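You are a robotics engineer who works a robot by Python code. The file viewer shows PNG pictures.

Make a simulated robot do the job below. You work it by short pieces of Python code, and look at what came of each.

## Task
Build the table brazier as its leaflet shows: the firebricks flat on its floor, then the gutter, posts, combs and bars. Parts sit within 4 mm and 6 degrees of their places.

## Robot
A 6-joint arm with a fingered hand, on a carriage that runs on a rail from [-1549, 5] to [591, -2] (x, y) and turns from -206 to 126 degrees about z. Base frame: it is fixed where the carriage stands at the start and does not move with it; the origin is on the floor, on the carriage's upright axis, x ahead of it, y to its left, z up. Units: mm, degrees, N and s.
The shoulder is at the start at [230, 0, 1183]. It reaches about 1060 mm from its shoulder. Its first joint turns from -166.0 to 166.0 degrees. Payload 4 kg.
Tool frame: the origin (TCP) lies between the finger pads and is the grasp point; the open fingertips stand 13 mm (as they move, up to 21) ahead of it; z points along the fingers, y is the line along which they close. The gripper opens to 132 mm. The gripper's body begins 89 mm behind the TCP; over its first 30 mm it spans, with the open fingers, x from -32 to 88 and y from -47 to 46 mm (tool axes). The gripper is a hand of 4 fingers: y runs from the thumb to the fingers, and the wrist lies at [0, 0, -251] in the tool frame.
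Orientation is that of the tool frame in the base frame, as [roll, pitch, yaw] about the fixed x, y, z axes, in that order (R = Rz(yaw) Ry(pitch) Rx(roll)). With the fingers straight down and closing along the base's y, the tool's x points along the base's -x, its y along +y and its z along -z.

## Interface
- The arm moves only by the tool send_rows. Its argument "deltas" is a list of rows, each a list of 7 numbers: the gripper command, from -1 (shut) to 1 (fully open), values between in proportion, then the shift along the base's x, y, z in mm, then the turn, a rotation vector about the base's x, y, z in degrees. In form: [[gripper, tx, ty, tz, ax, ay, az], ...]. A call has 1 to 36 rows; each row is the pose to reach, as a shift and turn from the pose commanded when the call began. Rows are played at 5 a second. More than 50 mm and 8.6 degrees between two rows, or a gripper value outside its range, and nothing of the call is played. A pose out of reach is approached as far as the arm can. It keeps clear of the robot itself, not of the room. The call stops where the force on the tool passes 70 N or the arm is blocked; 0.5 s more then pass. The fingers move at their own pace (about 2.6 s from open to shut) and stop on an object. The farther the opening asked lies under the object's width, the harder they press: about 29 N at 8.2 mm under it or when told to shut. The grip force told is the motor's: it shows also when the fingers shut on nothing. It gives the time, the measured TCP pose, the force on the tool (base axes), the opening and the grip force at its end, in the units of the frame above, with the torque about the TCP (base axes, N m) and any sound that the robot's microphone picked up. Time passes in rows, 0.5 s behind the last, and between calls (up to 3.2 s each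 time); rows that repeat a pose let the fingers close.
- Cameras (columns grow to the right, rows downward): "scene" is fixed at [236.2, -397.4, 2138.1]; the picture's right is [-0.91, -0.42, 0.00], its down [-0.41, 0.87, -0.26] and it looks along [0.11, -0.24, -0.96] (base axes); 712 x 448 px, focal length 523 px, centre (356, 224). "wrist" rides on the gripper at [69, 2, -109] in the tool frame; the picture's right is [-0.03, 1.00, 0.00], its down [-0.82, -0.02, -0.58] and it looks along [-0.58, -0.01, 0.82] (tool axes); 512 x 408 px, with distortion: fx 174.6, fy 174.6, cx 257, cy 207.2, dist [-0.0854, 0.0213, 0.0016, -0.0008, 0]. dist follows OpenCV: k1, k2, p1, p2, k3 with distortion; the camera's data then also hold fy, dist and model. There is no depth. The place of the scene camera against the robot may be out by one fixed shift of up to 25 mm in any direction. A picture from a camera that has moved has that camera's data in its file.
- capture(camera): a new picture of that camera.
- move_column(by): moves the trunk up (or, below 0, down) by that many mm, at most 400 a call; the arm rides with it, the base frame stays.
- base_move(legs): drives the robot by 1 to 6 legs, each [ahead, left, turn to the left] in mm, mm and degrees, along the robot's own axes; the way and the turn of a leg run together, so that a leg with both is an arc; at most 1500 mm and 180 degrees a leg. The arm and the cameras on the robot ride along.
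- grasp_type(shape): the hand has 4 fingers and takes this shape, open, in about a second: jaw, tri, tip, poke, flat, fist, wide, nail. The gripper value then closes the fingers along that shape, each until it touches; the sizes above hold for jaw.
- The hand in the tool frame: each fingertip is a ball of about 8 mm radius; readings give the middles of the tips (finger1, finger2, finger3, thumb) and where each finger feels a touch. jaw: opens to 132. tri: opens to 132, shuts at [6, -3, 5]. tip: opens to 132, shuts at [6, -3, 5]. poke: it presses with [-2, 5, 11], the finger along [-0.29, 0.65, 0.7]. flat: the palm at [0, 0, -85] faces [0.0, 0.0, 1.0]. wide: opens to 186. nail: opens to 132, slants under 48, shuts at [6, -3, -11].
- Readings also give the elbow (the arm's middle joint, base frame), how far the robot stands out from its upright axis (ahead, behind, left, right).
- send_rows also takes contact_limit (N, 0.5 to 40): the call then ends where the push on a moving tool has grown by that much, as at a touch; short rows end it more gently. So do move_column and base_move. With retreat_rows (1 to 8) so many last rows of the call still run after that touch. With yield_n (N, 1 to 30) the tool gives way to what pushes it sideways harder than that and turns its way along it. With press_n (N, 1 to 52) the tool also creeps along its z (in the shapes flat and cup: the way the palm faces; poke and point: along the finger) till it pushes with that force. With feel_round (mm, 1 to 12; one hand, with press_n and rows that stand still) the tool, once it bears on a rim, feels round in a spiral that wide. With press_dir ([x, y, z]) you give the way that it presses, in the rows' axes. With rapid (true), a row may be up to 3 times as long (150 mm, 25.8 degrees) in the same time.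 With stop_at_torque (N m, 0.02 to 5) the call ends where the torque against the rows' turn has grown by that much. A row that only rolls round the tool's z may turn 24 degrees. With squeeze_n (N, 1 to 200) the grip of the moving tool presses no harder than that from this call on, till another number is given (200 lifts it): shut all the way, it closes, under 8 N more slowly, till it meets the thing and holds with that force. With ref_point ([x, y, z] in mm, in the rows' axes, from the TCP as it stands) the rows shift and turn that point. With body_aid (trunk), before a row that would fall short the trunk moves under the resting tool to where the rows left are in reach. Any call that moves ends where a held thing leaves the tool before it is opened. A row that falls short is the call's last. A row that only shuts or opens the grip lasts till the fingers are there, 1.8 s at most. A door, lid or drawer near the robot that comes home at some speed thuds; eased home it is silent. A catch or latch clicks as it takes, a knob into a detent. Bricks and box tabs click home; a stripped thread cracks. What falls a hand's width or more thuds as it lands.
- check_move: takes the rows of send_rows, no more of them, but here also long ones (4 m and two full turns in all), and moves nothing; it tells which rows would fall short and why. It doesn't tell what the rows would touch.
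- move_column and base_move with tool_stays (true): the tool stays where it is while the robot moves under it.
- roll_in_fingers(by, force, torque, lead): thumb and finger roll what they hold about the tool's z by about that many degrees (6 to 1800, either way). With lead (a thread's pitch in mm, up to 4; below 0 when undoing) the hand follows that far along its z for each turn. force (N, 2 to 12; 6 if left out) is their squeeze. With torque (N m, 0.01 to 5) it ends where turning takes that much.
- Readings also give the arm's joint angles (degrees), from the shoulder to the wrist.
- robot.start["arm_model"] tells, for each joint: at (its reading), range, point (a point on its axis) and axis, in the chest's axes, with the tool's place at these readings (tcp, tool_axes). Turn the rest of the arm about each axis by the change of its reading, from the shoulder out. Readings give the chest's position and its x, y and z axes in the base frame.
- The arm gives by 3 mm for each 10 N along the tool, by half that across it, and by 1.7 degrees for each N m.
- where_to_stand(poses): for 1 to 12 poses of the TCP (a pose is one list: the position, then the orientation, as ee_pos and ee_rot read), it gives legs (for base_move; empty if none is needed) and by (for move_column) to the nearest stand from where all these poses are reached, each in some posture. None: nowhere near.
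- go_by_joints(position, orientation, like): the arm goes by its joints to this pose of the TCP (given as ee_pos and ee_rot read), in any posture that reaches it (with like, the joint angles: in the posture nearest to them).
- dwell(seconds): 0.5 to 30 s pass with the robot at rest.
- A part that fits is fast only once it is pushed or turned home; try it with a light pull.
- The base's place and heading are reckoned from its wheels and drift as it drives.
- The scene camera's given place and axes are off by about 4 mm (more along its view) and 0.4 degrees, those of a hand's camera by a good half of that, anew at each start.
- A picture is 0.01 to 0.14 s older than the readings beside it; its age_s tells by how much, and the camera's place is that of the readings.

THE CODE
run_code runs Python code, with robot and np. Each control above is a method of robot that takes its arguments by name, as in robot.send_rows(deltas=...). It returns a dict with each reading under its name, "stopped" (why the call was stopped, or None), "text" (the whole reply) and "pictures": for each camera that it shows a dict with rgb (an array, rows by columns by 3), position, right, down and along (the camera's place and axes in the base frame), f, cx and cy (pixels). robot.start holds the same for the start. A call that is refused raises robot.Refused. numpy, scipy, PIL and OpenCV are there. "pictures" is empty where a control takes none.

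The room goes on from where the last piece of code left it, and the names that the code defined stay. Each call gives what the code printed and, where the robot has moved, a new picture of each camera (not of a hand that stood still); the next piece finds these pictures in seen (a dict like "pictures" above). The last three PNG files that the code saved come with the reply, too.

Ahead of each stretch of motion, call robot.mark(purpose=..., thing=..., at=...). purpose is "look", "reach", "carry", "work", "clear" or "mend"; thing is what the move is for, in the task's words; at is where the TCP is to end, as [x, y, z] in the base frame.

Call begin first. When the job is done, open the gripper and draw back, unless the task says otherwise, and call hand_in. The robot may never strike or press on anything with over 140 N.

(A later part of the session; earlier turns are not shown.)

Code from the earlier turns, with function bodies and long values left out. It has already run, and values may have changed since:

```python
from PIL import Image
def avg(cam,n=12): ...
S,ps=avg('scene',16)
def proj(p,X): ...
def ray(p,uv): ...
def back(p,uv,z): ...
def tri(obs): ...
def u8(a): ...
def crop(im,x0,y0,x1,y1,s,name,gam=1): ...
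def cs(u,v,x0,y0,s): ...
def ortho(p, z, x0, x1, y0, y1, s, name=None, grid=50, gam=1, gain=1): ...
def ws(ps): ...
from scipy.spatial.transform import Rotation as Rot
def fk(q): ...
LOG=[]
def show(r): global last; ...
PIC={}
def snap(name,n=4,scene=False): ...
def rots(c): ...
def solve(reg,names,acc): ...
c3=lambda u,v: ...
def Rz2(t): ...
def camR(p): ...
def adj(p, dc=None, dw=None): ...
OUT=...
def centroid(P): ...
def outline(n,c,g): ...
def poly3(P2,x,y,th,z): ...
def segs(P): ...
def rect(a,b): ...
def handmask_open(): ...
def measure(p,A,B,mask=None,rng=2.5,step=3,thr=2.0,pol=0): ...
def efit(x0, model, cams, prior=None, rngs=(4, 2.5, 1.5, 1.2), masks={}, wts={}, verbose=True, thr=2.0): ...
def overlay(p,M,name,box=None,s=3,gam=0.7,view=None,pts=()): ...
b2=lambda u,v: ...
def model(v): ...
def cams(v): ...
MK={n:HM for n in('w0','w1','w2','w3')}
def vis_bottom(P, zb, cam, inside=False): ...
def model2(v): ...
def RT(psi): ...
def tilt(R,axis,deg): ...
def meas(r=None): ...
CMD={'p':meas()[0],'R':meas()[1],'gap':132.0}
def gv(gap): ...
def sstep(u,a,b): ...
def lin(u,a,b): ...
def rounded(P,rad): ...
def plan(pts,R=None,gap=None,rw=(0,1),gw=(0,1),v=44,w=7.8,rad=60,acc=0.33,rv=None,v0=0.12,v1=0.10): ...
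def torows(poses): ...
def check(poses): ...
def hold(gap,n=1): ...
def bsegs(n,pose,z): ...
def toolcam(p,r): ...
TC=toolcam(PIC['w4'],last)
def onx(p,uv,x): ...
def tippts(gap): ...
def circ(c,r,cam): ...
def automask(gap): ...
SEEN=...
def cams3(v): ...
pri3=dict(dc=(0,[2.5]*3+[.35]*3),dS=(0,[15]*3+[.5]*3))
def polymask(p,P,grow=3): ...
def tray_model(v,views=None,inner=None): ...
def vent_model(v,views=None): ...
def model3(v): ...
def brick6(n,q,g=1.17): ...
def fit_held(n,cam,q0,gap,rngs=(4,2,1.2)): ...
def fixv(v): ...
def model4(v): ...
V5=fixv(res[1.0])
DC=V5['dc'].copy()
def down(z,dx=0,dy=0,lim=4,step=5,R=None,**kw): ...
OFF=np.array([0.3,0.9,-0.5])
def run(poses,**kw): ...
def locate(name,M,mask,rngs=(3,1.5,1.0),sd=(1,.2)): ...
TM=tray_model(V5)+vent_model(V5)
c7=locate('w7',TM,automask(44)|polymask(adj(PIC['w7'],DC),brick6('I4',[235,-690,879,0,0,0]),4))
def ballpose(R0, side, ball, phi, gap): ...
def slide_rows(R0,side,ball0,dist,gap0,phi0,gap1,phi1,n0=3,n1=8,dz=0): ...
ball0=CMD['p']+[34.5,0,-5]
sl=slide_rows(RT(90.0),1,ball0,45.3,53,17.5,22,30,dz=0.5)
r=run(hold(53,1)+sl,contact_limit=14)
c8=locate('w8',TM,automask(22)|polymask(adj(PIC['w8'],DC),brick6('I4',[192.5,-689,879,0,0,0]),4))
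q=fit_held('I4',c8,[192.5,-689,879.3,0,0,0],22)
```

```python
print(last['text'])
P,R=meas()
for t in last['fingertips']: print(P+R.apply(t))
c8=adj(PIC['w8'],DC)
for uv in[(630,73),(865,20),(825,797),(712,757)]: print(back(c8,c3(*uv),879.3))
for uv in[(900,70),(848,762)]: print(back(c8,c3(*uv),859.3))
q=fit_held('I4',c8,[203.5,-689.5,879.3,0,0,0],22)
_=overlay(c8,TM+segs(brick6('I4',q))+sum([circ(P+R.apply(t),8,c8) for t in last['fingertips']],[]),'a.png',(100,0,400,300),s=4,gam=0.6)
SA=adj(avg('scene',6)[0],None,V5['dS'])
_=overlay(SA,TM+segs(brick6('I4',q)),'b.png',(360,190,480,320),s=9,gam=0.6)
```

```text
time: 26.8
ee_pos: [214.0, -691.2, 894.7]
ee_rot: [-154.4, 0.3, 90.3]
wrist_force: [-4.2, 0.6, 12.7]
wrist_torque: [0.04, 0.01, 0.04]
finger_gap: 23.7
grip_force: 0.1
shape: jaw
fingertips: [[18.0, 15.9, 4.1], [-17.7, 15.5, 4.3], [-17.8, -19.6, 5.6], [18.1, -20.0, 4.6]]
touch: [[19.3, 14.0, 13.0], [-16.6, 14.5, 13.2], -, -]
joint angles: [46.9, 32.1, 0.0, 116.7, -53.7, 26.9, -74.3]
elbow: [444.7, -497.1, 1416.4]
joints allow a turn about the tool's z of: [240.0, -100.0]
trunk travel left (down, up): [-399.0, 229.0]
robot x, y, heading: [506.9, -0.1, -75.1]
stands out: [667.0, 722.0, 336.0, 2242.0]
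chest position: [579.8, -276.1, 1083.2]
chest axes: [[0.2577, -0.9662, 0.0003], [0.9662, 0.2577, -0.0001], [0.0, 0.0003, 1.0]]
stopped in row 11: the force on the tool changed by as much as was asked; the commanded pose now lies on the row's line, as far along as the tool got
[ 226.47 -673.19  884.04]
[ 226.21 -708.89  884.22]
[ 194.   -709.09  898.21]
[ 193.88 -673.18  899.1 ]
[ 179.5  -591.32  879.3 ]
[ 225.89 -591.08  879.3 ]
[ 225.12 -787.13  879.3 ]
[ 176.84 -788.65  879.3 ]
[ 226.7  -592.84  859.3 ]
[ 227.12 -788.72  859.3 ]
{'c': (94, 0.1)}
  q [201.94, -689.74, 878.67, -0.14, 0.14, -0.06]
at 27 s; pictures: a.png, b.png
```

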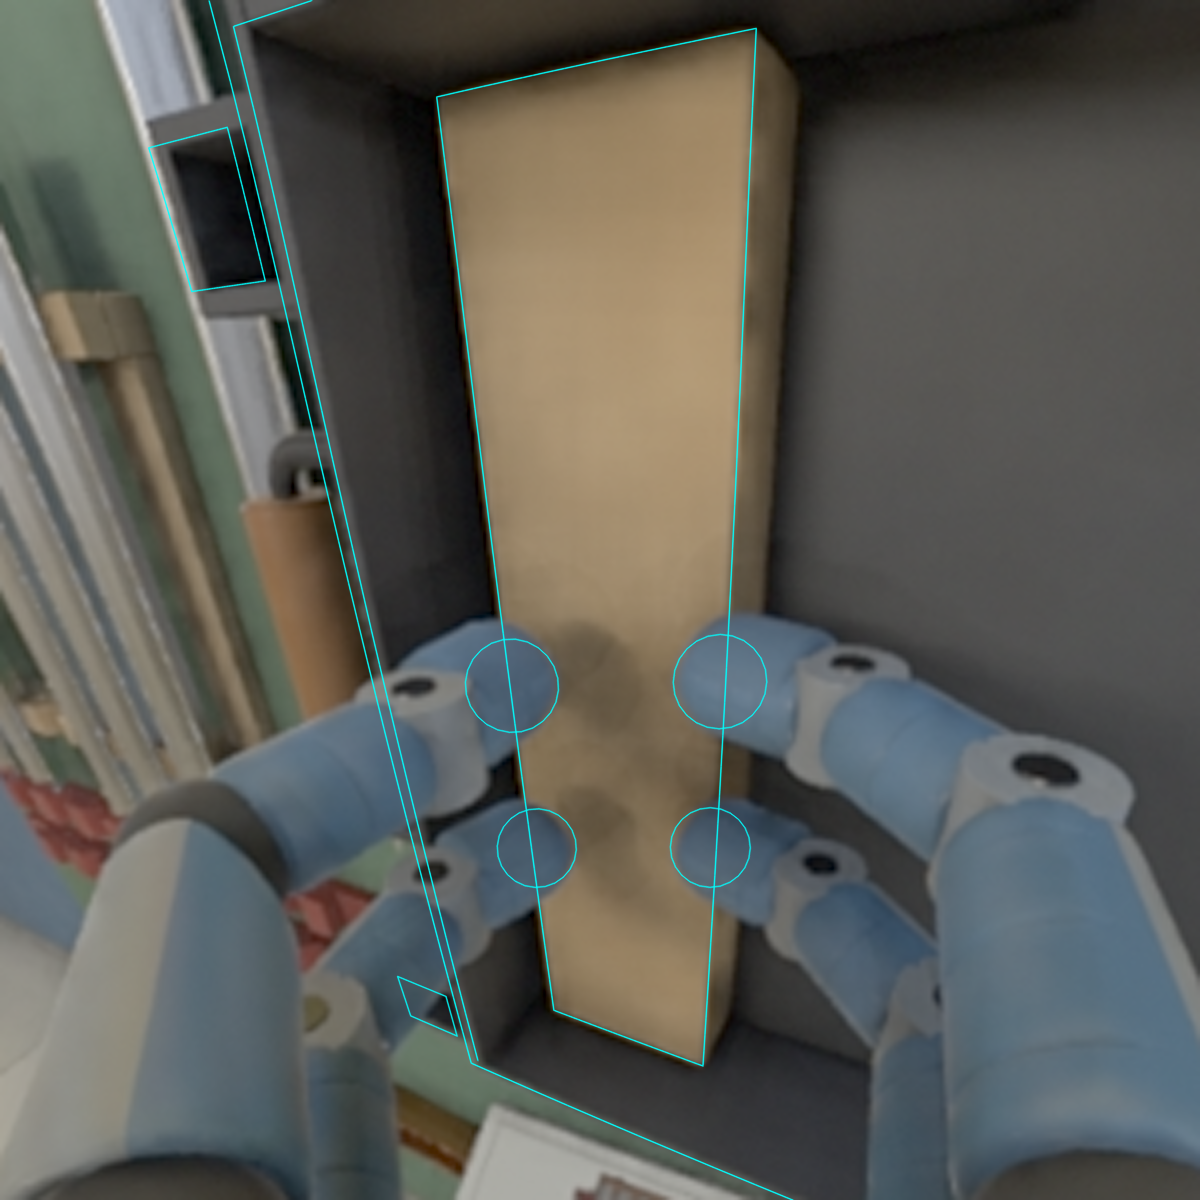

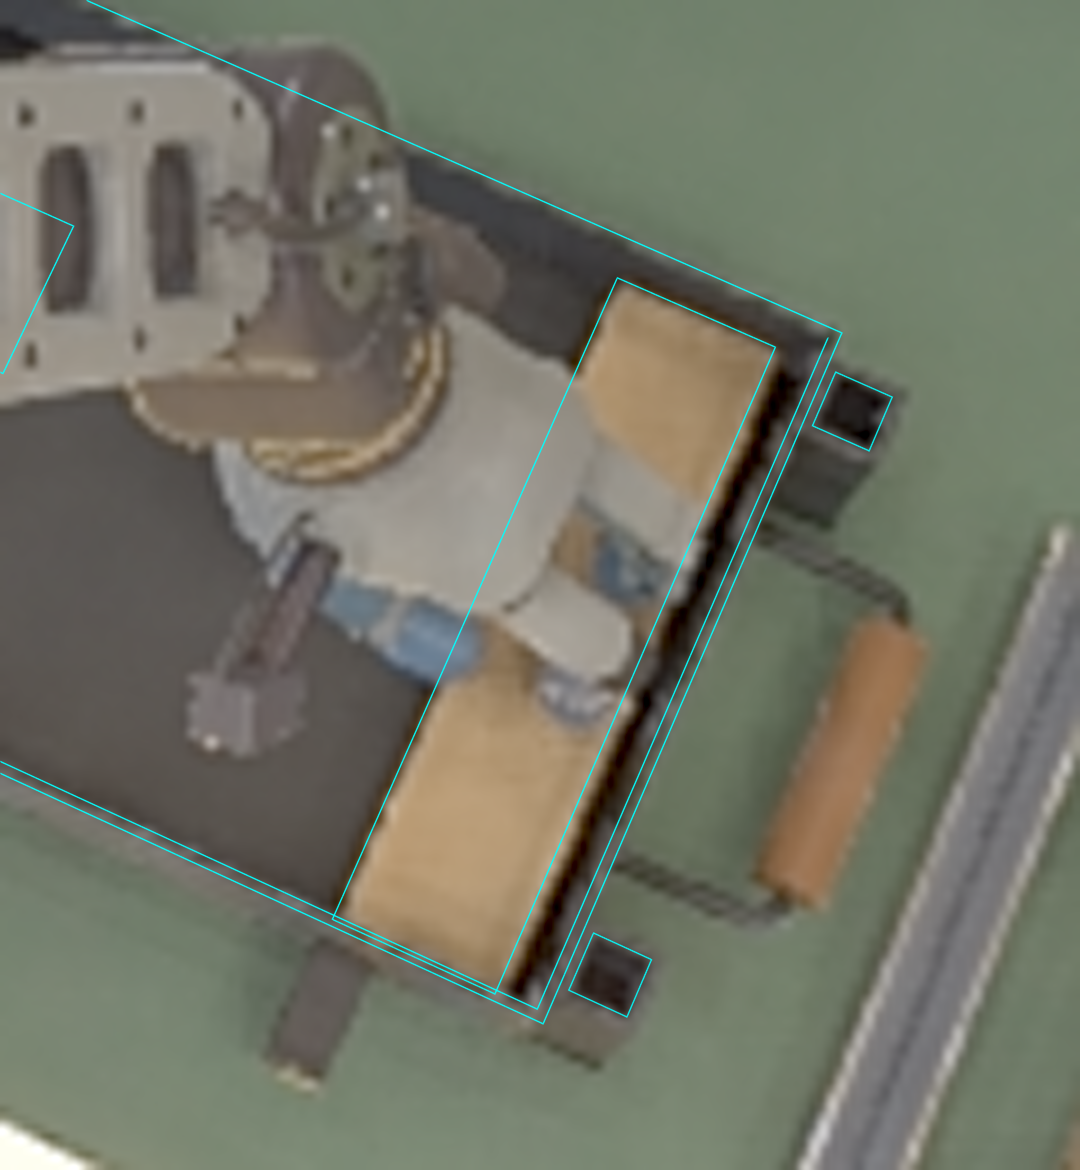

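```python
r=robot.check_move(deltas=[[gv(24),0,0,0,0,0,0]]); print(r['text']); print([k for k in r])
r=robot.capture(camera='wrist'); print(r['text'])
```

```text
every row is in reach
fingertips at the last pose, as now bent (base frame): [[228.0, -673.0, 878.0], [229.0, -709.0, 878.0], [195.0, -709.0, 892.0], [196.0, -673.0, 893.0]]
['stopped', 'text', 'every row is in reach', 'fingertips at the last pose, as now bent (base frame)', 'pictures']
taken
at 27 s; pictures: scene, wrist
```

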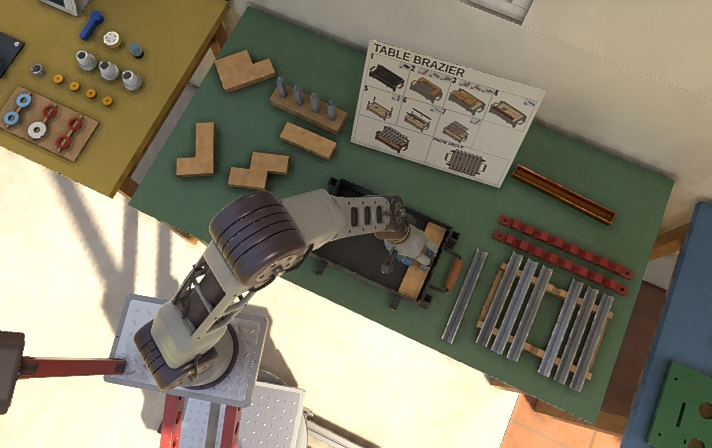

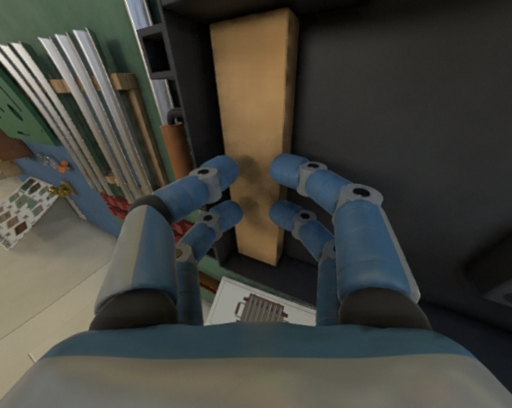

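```python
def sync():
    out=[]
    for k in range(4):
        d=np.array([0.25,0.25,0.25])*k
        r=robot.check_move(deltas=[[gv(CMD['gap'])]+list(map(float,d))+[0,0,0]])
        out.append(np.mean(r['fingertips at the last pose, as now bent (base frame)'],0)-d)
    p=np.mean(out,0)-CMD['R'].apply(np.mean(last['fingertips'],0))
    print('   sync',p,'was',CMD['p']); return p
CMD['R']=tilt(RT(90.1),[0,1,0],25.6); CMD['gap']=24.0
CMD['p']=sync()
robot.mark(purpose='mend',thing='long firebrick',at=[209,-691,884])
R0=RT(90.0)
ps=[ballpose(R0,1,b,ph,24) for b,ph in(([233,-690,883],26.5),([237,-690,882],28),([238,-690,876],29),([238,-690,871],30),([237,-690,869.5],30))]
r=run(ps)
P,R=meas(); print([P+R.apply(t) for t in last['fingertips']])
if not r['stopped'] and np.linalg.norm(r['wrist_force'])<2.5:
    r=run([ballpose(R0,1,[x,-690,869.5],30,24) for x in(233,229,226,224)],contact_limit=9)
    P,R=meas(); print([P+R.apply(t) for t in last['fingertips']])
snap('w9',4)
c9=locate('w9',TM,automask(24)|polymask(adj(PIC['w9'],DC),brick6('I4',[192.5,-689,879,0,0,0]),4))
q=fit_held('I4',c9,[193,-689.5,879.3,0,0,0],24)
_=overlay(c9,TM+segs(brick6('I4',q)),'a.png',(0,0,512,320),s=3,gam=0.5)
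```

```text
sync [ 215.8  -691.02  888.5 ] was [ 214.29 -690.8   885.61]
time: 28.7 | ee_pos: [222.4, -691.5, 883.9] | ee_rot: [-150.2, 0.4, 90.2] | wrist_force: [-0.3, -0.3, -0.5] | wrist_torque: [-0.05, -0.01, 0.03] | finger_gap: 25.2 | grip_force: 0.0 | joint angles: [44.6, 33.0, 0.0, 119.5, -67.5, 27.6, -58.5] | joints allow a turn about the tool's z of: [230.0, -110.0] | robot x, y, heading: [507.0, -0.1, -75.0]
   cmd [ 222.18 -690.    883.83] off [ 0.22 -1.5   0.07] tips [[18.0, 20.1, 4.7], [-17.9, 21.3, 5.9], [-17.8, -19.6, 5.6], [18.1, -20.0, 4.6]]
[array([ 237.44, -673.55,  869.71]), array([ 238.01, -709.45,  868.32]), array([ 202.67, -709.33,  888.91]), array([ 202.7 , -673.43,  889.72])]
time: 29.9 | ee_pos: [209.6, -689.8, 883.5] | ee_rot: [-150.3, 0.4, 90.1] | wrist_force: [2.0, -0.2, 0.7] | wrist_torque: [0.0, -0.01, 0.01] | finger_gap: 25.2 | grip_force: 0.0 | touch: [[18.0, 15.4, 9.5], [-18.5, 14.9, 8.9], -, -] | joint angles: [45.9, 33.5, 0.0, 118.3, -66.9, 27.2, -60.5] | joints allow a turn about the tool's z of: [230.0, -110.0] | robot x, y, heading: [507.0, -0.1, -75.0]
   cmd [ 209.18 -690.    883.83] off [ 0.42  0.2  -0.33] tips [[18.0, 21.8, 4.8], [-17.9, 21.3, 5.9], [-17.8, -19.6, 5.6], [18.1, -20.0, 4.6]]
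[array([ 226.13, -671.88,  868.4 ]), array([ 225.21, -707.78,  867.95]), array([ 189.83, -707.6 ,  888.47]), array([ 189.92, -671.69,  889.29])]
{'c': (66, 0.23)}
  d [0.03, 0.18, 1.0, 0.04, 0.08, 0.08]
{'c': (87, 0.19)}
  q [197.63, -690.96, 880.58, 1.24, 0.63, -0.03]
at 30 s; pictures: scene, wrist, a.png
```

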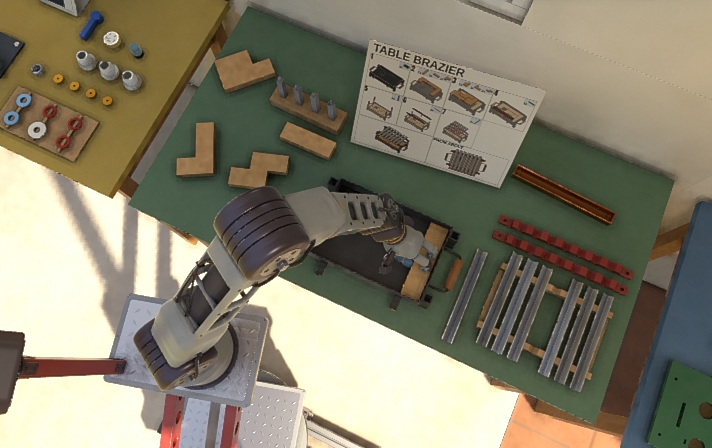

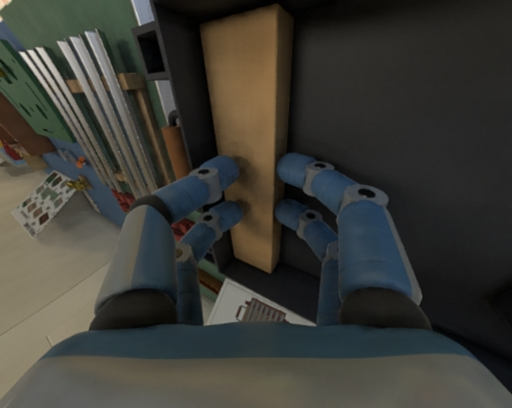

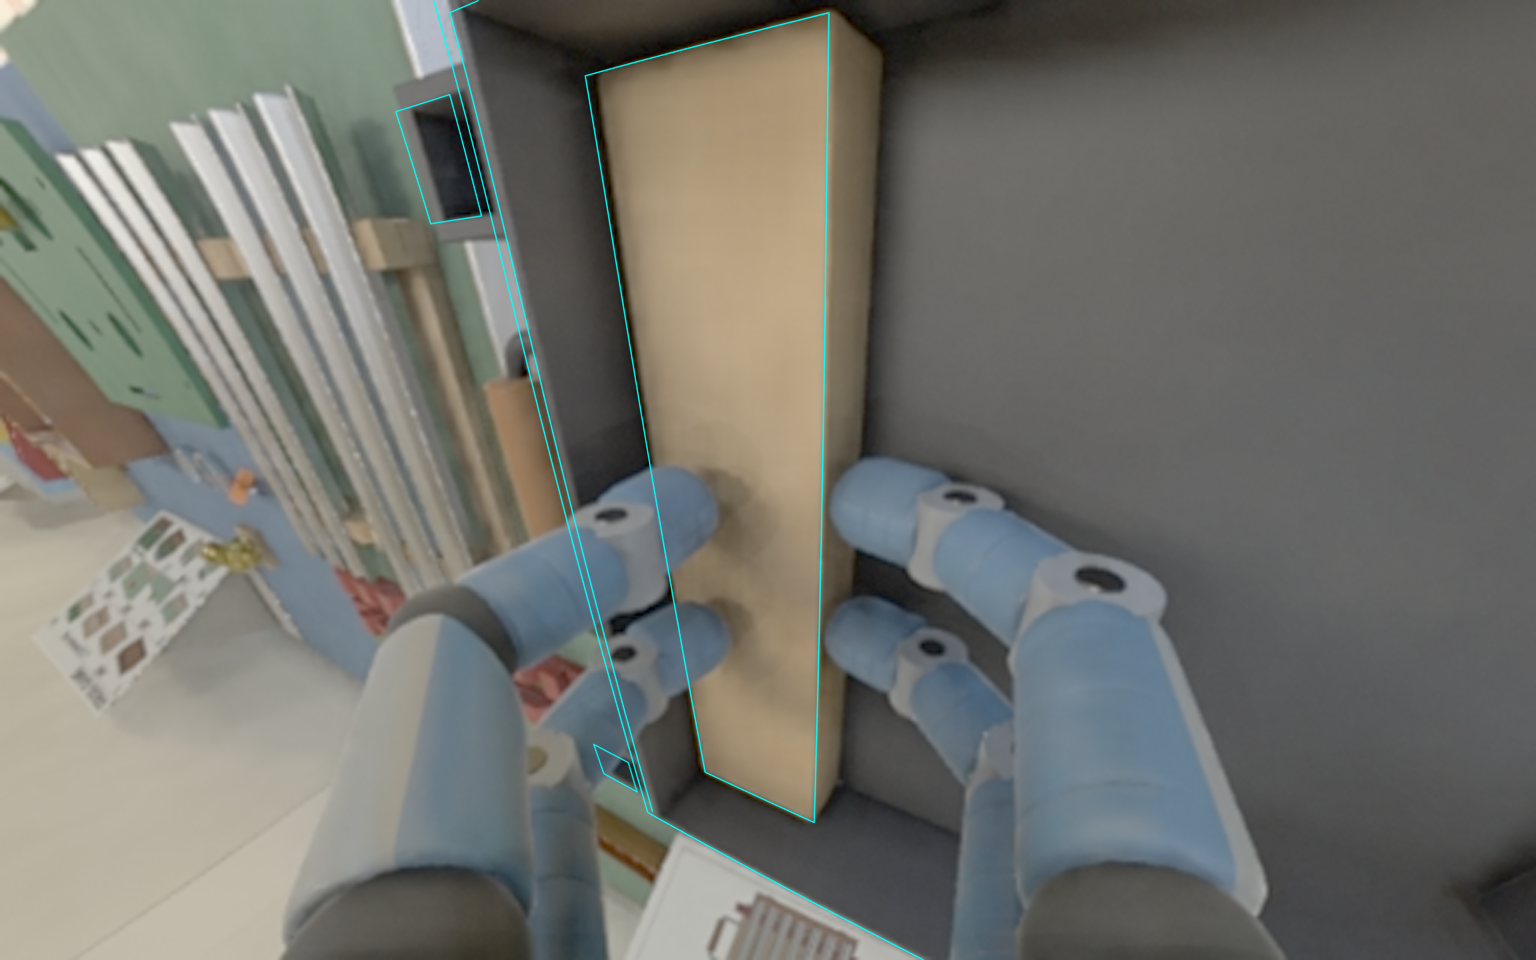

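```python
SN=avg('scene',8)[0]
d=np.abs(SN['rgb']-S['rgb']).max(-1)
a=np.concatenate([S['rgb'][200:320,380:480],SN['rgb'][200:320,380:480],np.repeat(d[200:320,380:480,None]*4,3,-1)],1)
crop(a,0,0,300,120,6,'b.png',0.7)
c9=locate('w9',TM,automask(24)|polymask(adj(PIC['w9'],DC),brick6('I4',[196,-689,879,0,0,0]),4),rngs=(7,4,2,1),sd=(2,.3))
q=fit_held('I4',c9,[195,-689.5,879.3,0,0,0],24,rngs=(7,4,2,1))
_=overlay(c9,TM+segs(brick6('I4',q)),'a.png',(100,0,400,320),s=4,gam=0.5)
```

```text
{'c': (84, 0.34)}
  d [-2.32, 0.19, 0.55, -0.15, 0.12, -0.12]
{'c': (96, 0.09)}
  q [194.48, -689.84, 878.75, -0.29, 0.2, 0.02]
at 30 s; pictures: b.png, a.png
```

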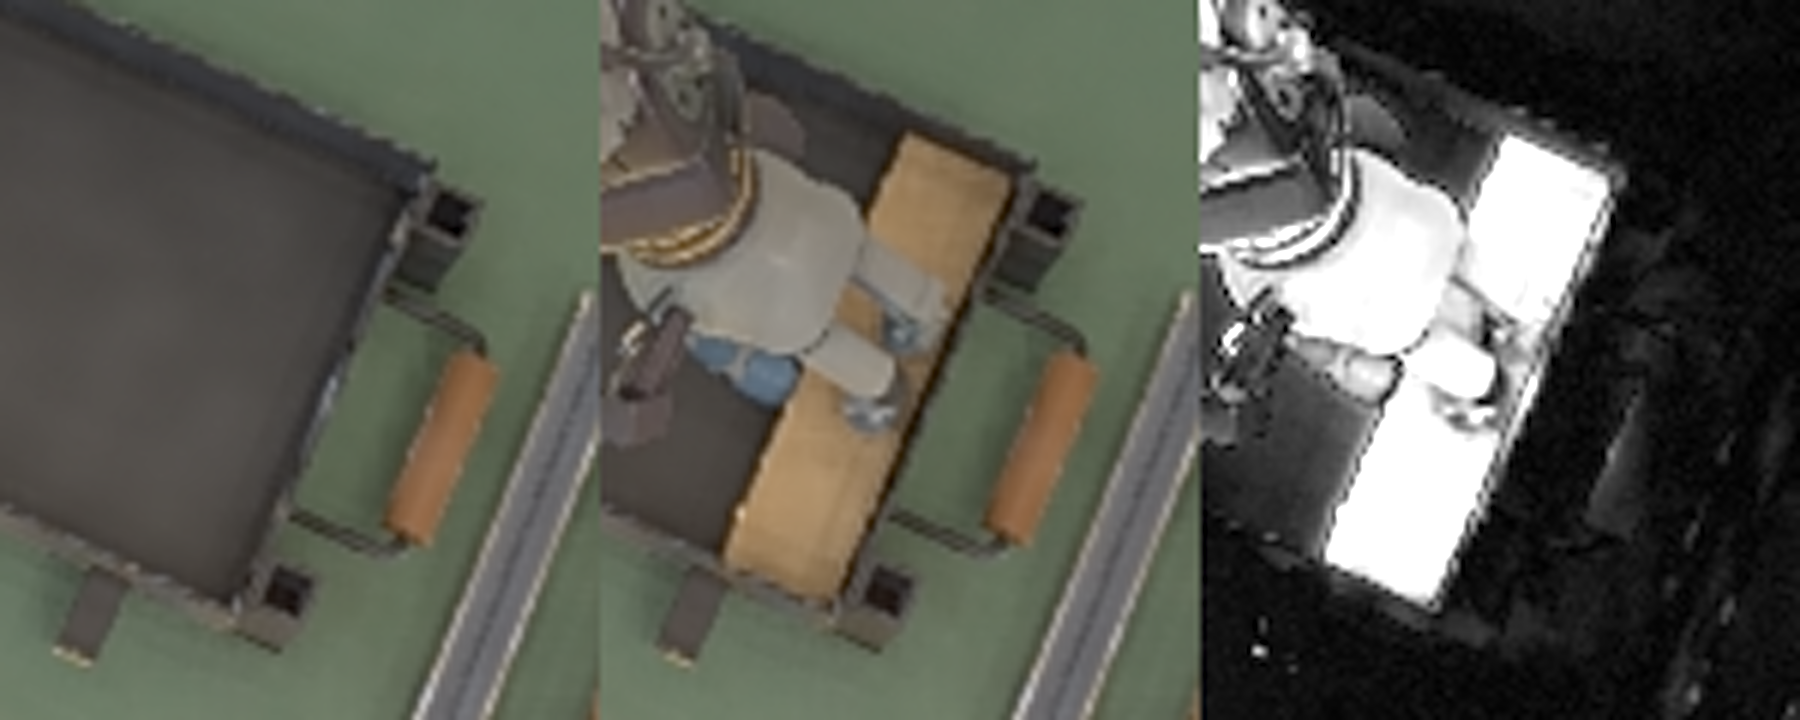

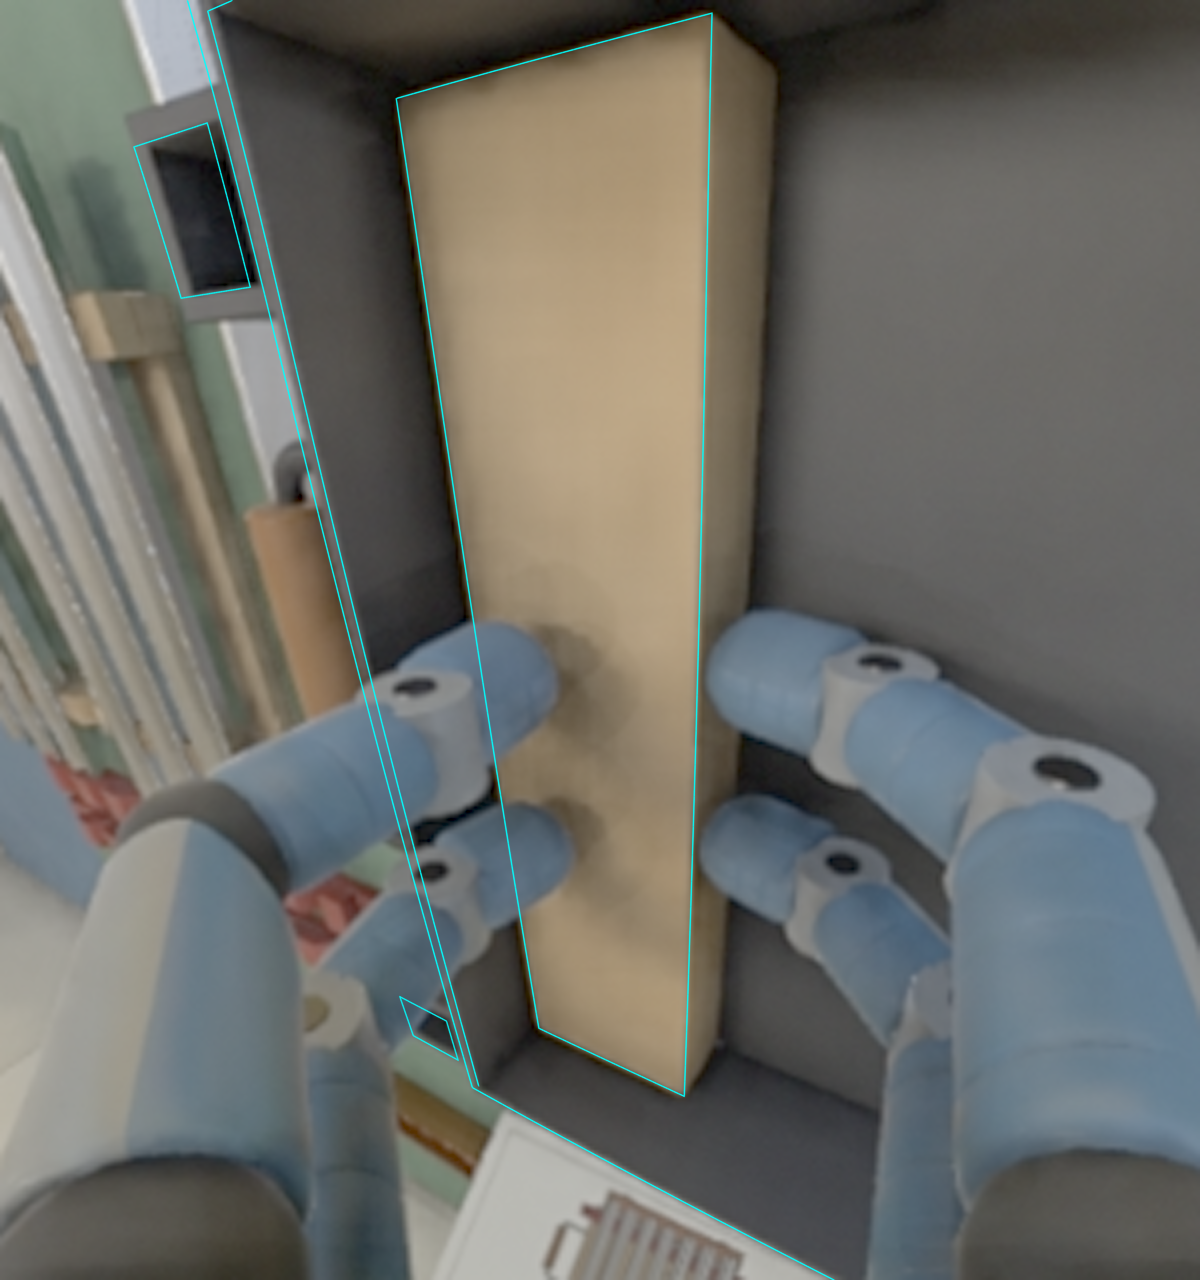

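```python
for n,g,x in(('w7',44,234.5),('w8',24,202),('w9',24,195)):
    MK[n]=automask(g)|polymask(adj(PIC[n],DC),brick6('I4',[x,-689.5,879,0,0,0]),3)
    pri3['d'+n]=(0,[.7,.7,.7,.15,.15,.15])
TV=['S','w1','w2','w3','w6','w7','w8','w9']; WV=['w0','w1','w2','w3','w4','w5','w6','w7','w8','w9']
def socks(v,views=None):
    return [s+(views,) for sx in(-1,1) for sy in(-1,1) for s in segs(poly3(rect(v['sk'][2],v['sk'][2])+[sx*v['sk'][0],sy*v['sk'][1]],*v['T'],v['zs']))]
def model5(v):
    v=dict(v,vent=np.array([75,-25,v['vh']])); M=[]
    for n in OUT: M+=[s+(SEEN[n],) for s in segs(poly3(outline(n,50,v['g']),*v[n],v['zb']))]
    return M+socks(v,TV)+vent_model(v,TV)
x0={k:V5[k] for k in V5 if k not in('e','t','ab','vent','zr')}; x0.update(zs=901.5,sk=[165.5,84.7,8.3],dw7=np.zeros(6),dw8=np.zeros(6),dw9=np.zeros(6))
V6=efit(x0,model5,cams3,pri3,rngs=(3.5,2,1.0),masks=MK)
C=cams3(V6)
def rim(v,views=None): return [s+(views,) for s in segs(poly3(rect(*v['ai']),*V6['T'],v['zr']))]
M=model5(V6)[-20:]+rim(dict(ai=[151,101],zr=V6['zs']))+rim(dict(ai=[154,104],zr=V6['zs']))
a=overlay(C['w9'],M,None,(120,0,260,290),s=4,gam=0.5); b=overlay(C['w6'],M,None,(80,0,220,290),s=4,gam=0.5); c=overlay(C['w3'],M,None,(110,0,250,290),s=4,gam=0.5)
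Image.fromarray(np.concatenate([a,b,c],1)).save('a.png')
```

```text
{'S': (372, 0.1), 'w0': (187, 0.1), 'w1': (52, 0.19), 'w2': (254, 0.1), 'w3': (436, 0.1), 'w4': (231, 0.1), 'w5': (79, 0.1), 'w6': (84, 0.1), 'w7': (104, 0.1), 'w8': (56, 0.1), 'w9': (31, 0.1)}
  g 1.21
  zb 844.52
  T [318.6, -690.18, -0.17]
  sk [165.95, 84.83, 8.39]
  zv 880.26
  dS [4.0, -0.8, 8.45, 0.34, -0.06, -0.12]
  dc [0.03, 1.61, 2.29, -0.16, -0.09, 0.09]
  I4 [826.87, -561.97, -89.62]
  I3 [608.89, -873.06, -0.03]
  V [621.21, -587.19, 71.9]
  P [872.03, -986.4, -43.45]
  L [855.76, -718.63, 118.41]
  S [689.26, -740.08, 17.52]
  dw0 [0.58, 0.36, -0.03, 0.05, -0.01, -0.0]
  dw1 [0.72, 0.11, 0.18, -0.02, -0.03, -0.06]
  dw2 [0.42, -0.1, -0.35, -0.04, 0.1, -0.1]
  dw3 [-0.1, -0.08, 0.89, 0.0, -0.06, -0.04]
  dw4 [0.27, 0.07, -0.32, 0.05, -0.07, -0.01]
  dw5 [-0.19, 0.02, 0.52, 0.03, 0.07, 0.09]
  dw6 [0.68, 0.03, -0.21, 0.03, -0.06, 0.06]
  vh 23.54
  zs 901.24
  dw7 [-0.66, -0.19, -0.63, 0.03, 0.11, 0.05]
  dw8 [0.09, 0.11, -0.51, -0.05, 0.01, -0.1]
  dw9 [-0.18, 0.02, 0.43, -0.03, 0.05, -0.0]
at 30 s; pictures: a.png
```

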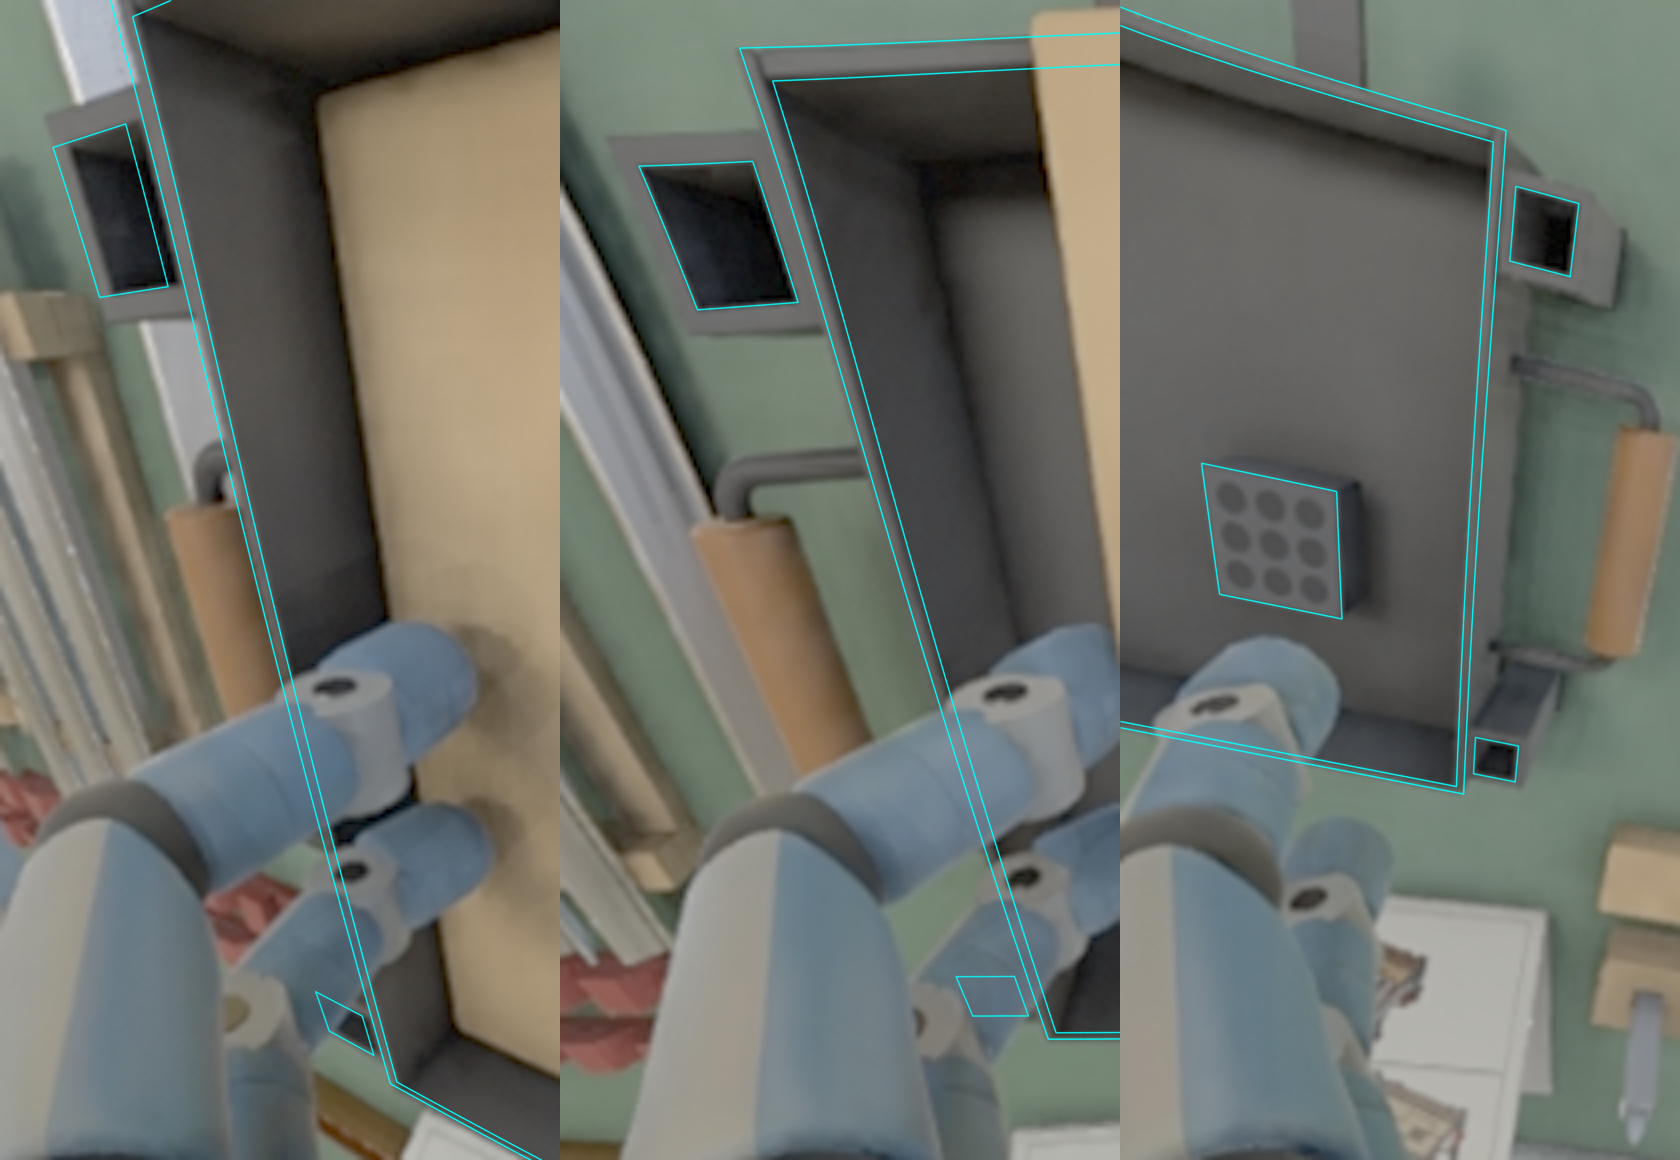

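```python
def rimseg(v,views,inner):
    a,b=v['ai']; Po=segs(poly3(rect(a+v['t'],b+v['t']),*v['T'],v['zr'])); Pi=segs(poly3(rect(a,b),*v['T'],v['zr']))
    return [Po[0]+(views,),Po[2]+(views,)]+[s+(inner,) for s in (Po[1],Po[3],Pi[1],Pi[2],Pi[3])]
def model6(v):
    M=model5(v)
    # the socket's edge next to the wall is hidden in the slanted views
    M=[(m[0],m[1],[n for n in m[2] if n not in('w7','w8','w9')]) if (abs(m[0][2]-v['zs'])<1e-9 and abs(abs(m[0][0]-v['T'][0])-v['sk'][0]+v['sk'][2])<1 and abs(m[0][0]-m[1][0])<1) else m for m in M]
    return M+rimseg(v,TV,[n for n in TV if n not in('S','w1')])
for zs,sk in((897,167.8),(899,167)):
    x0=dict(V6,zs=float(zs),sk=[sk,85.5,8.4],zr=901.5,ai=[151.,101.],t=3.)
    V7=efit(x0,model6,cams3,dict(pri3,t=(3,.05)),rngs=(2,1.3,0.9),masks=MK,verbose=False)
    print({k:np.round(V7[k],2).tolist() for k in('ai','T','zr','zs','zv','sk','dc','dw6','dw7','dw8','dw9','zb','g')})
C=cams3(V7); M=model6(V7)[-27:]
a=overlay(C['w9'],M,None,(120,0,260,290),s=4,gam=0.5); b=overlay(C['w6'],M,None,(80,0,220,290),s=4,gam=0.5); c=overlay(C['w3'],M,None,(110,0,250,290),s=4,gam=0.5)
Image.fromarray(np.concatenate([a,b,c],1)).save('a.png')
q=fit_held('I4',C['w9'],[195,-689.5,879.3,0,0,0],24,rngs=(7,4,2,1))
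```

```text
{'ai': [151.02, 100.53], 'T': [318.22, -689.79, -0.2], 'zr': 899.86, 'zs': 897.64, 'zv': 878.38, 'sk': [166.01, 84.43, 8.44], 'dc': [-0.17, 0.08, 4.6, -0.15, -0.04, 0.09], 'dw6': [0.69, 0.07, -0.08, -0.02, -0.15, -0.03], 'dw7': [-0.4, -0.26, -0.37, 0.08, 0.04, 0.03], 'dw8': [0.42, 0.19, 0.15, -0.01, -0.03, 0.09], 'dw9': [-0.84, -0.12, 0.21, 0.02, 0.06, -0.01], 'zb': 841.43, 'g': 1.18}
{'ai': [151.13, 100.53], 'T': [318.18, -689.72, -0.2], 'zr': 899.66, 'zs': 897.89, 'zv': 877.4, 'sk': [165.81, 84.49, 8.39], 'dc': [-0.03, -0.37, 4.74, -0.18, -0.08, 0.03], 'dw6': [1.01, -0.0, -0.23, -0.0, 0.04, -0.02], 'dw7': [-0.37, -0.17, -0.61, -0.01, 0.13, -0.01], 'dw8': [0.31, 0.18, 0.09, 0.02, 0.02, 0.09], 'dw9': [-0.76, -0.14, 0.4, 0.05, 0.08, 0.01], 'zb': 841.15, 'g': 1.19}
{'c': (96, 0.09)}
  q [193.84, -690.5, 875.36, -0.04, 0.16, 0.14]
at 30 s; pictures: a.png
```

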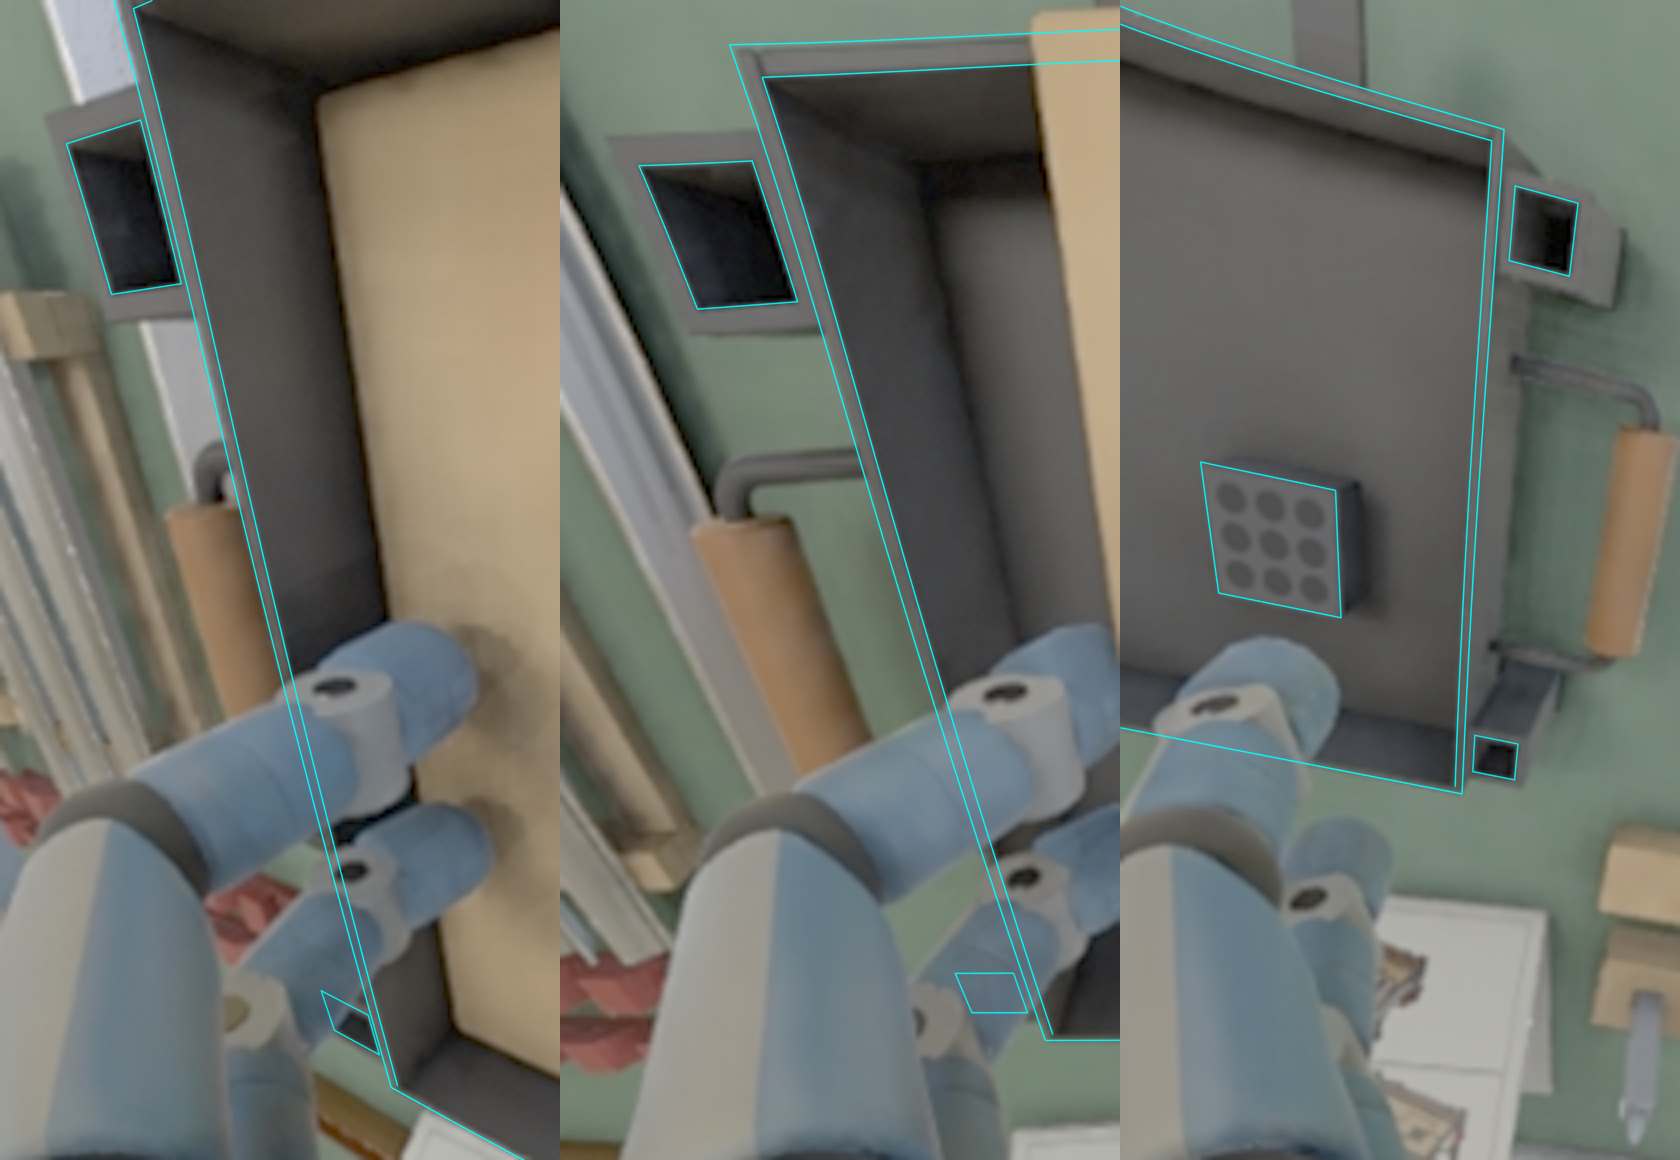

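```python
def efit(x0,model,cams,prior=None,rngs=(4,2.5,1.5,1.2),masks={},wts={},verbose=True,thr=2.0,its=4):
    keys=list(x0); sz=[np.size(x0[k]) for k in keys]; x=np.concatenate([np.atleast_1d(np.array(x0[k],float)) for k in keys])
    def un(x):
        v={};i=0
        for k,s in zip(keys,sz): v[k]=x[i] if np.ndim(x0[k])==0 else x[i:i+s]; i+=s
        return v
    for rng in rngs:
        v=un(x); M=model(v); C=cams(v); obs={}
        for n,p in C.items():
            o=[]
            for i,sg in enumerate(M):
                if len(sg)>2 and sg[2] is not None and n not in sg[2]: continue
                o+=[(i,)+m for m in measure(p,sg[0],sg[1],masks.get(n),rng,thr=thr,pol=sg[3] if len(sg)>3 else 0)]
            if o: obs[n]=[np.array(a) for a in zip(*o)]
        def res(x):
            v=un(x); M=model(v); C=cams(v); A=np.array([m[0] for m in M]);B=np.array([m[1] for m in M]); r={}
            for n,(i,t,uv,nn) in obs.items(): r[n]=((proj(C[n],A[i]+(B[i]-A[i])*t[:,None])-uv)*nn).sum(1)
            pr=[np.atleast_1d((v[k]-np.array(m))/np.array(sd)) for k,(m,sd) in (prior or {}).items() if k in v]
            return r,np.concatenate(list(r.values())+pr)
        r,f=res(x); no=sum(len(e) for e in r.values())
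        J=np.stack([(res(x+1e-3*np.eye(len(x))[j])[1]-f)/1e-3 for j in range(len(x))],1)
        dx=np.zeros(len(x))
        for it in range(25):
            e=f+J@dx; sc=max(0.3,rng*0.5*0.75**it); w=np.ones(len(f)); w[:no]=1/(1+(e[:no]/sc)**2)/0.6**2
            Hh=J.T@(J*w[:,None])+1e-4*np.eye(len(x)); dx=-np.linalg.solve(Hh,J.T@(w*f))
        x=x+dx
    v=un(x); global SD; SD=un(np.sqrt(np.diag(np.linalg.inv(Hh))))
    if verbose:
        print({n:(len(e),round(float(np.median(np.abs(e))),2)) for n,e in res(x)[0].items()})
        for k in keys: print(' ',k,np.round(v[k],2).tolist(),'+-',np.round(SD[k],1).tolist())
    return v
pri3['dc']=(0,[2,2,4,.3,.3,.3])
def model7(v):
    M=model6(v)
    for n,x in(('w8',v['x8']),('w9',v['x9'])): M+=[s+([n+'b'],) for s in segs(poly3(outline('I4',50,v['g']),*x,v['zi']))]
    return M
def cams7(v):
    C=cams3(v); C['w8b']=C['w8']; C['w9b']=C['w9']; return C
MK['w8b']=MK['w9b']=automask(24)
V8=efit(dict(V7,x8=[200.5,-690.3,0],x9=[193.8,-690.5,0],zi=875.4),model7,cams7,dict(pri3,t=(3,.05)),rngs=(1.5,1.2,1.0,1.0),masks=MK)
DC=V8['dc'].copy(); tc=adj(TC,DC); print(tc['position'])
```

```text
{'S': (448, 0.1), 'w0': (187, 0.1), 'w1': (89, 0.2), 'w2': (467, 0.1), 'w3': (560, 0.1), 'w4': (230, 0.1), 'w5': (79, 0.11), 'w6': (178, 0.21), 'w7': (127, 0.11), 'w8': (112, 0.19), 'w9': (86, 0.19), 'w8b': (95, 0.1), 'w9b': (96, 0.1)}
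  g 1.18 +- 0.0
  zb 840.34 +- 1.4
  T [318.17, -689.9, -0.17] +- [0.8, 0.7, 0.1]
  sk [165.87, 84.52, 8.41] +- [0.2, 0.2, 0.0]
  zv 876.56 +- 1.3
  dS [6.82, 2.47, 7.1, 0.23, 0.09, -0.14] +- [3.5, 3.8, 2.7, 0.2, 0.2, 0.1]
  dc [0.09, -0.64, 5.43, -0.18, -0.07, 0.01] +- [0.7, 1.0, 1.1, 0.1, 0.1, 0.1]
  I4 [826.76, -561.85, -89.57] +- [0.7, 0.8, 0.1]
  I3 [608.86, -873.51, -0.02] +- [1.2, 0.8, 0.3]
  V [621.03, -587.19, 71.93] +- [0.7, 0.6, 0.2]
  P [872.31, -986.93, -43.41] +- [1.5, 1.2, 0.4]
  L [855.84, -718.59, 118.46] +- [0.9, 0.9, 0.1]
  S [689.24, -740.2, 17.57] +- [0.9, 0.7, 0.2]
  dw0 [0.03, 0.62, -0.04, 0.08, 0.0, -0.03] +- [1.6, 1.1, 0.7, 0.1, 0.1, 0.1]
  dw1 [0.13, 0.2, 0.31, -0.02, -0.04, -0.07] +- [0.8, 1.0, 0.6, 0.1, 0.1, 0.1]
  dw2 [0.03, -0.16, -0.57, -0.03, 0.07, -0.16] +- [0.5, 0.4, 0.3, 0.1, 0.1, 0.1]
  dw3 [-0.34, -0.09, 0.87, 0.0, -0.08, -0.07] +- [0.5, 0.5, 0.3, 0.1, 0.1, 0.1]
  dw4 [0.21, 0.08, -0.51, 0.08, -0.04, -0.03] +- [0.5, 0.5, 0.4, 0.1, 0.1, 0.1]
  dw5 [-0.26, 0.04, 0.39, 0.08, 0.1, 0.06] +- [0.5, 0.5, 0.5, 0.1, 0.1, 0.1]
  dw6 [1.02, 0.01, -0.18, -0.01, 0.08, -0.02] +- [0.5, 0.4, 0.3, 0.1, 0.1, 0.1]
  vh 23.49 +- 0.1
  zs 897.07 +- 1.3
  dw7 [-0.48, -0.15, -0.67, -0.03, 0.16, -0.01] +- [0.5, 0.4, 0.3, 0.1, 0.1, 0.1]
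  dw8 [0.36, 0.18, -0.01, 0.03, -0.0, 0.1] +- [0.5, 0.4, 0.4, 0.1, 0.1, 0.1]
  dw9 [-0.55, -0.12, 0.39, 0.02, 0.06, 0.01] +- [0.5, 0.4, 0.4, 0.1, 0.1, 0.1]
  zr 898.89 +- 1.3
  ai [151.16, 100.61] +- [0.2, 0.2]
  t 2.86 +- 0.0
  x8 [200.0, -690.33, 0.02] +- [0.8, 0.8, 0.1]
  x9 [193.95, -690.78, 0.12] +- [0.8, 0.8, 0.2]
  zi 874.81 +- 1.3
[  67.16    1.93 -103.75]
at 30 s; pictures: none, as the robot has not moved
```

```python
ims=[]
for n,g in(('w3',132),('w4',72),('w9',24)):
    p=dict(tc,rgb=PIC[n]['rgb']); tp=tippts(g) if g!=24 else [np.array(t) for t in LOG[-1]['fingertips']]
    ims.append(overlay(p,sum([circ(c,8,tc) for c in tp],[]),None,(110,145,410,235),5.5))
Image.fromarray(np.concatenate(ims,0)).save('a.png')
```

```text
at 30 s; pictures: a.png
```

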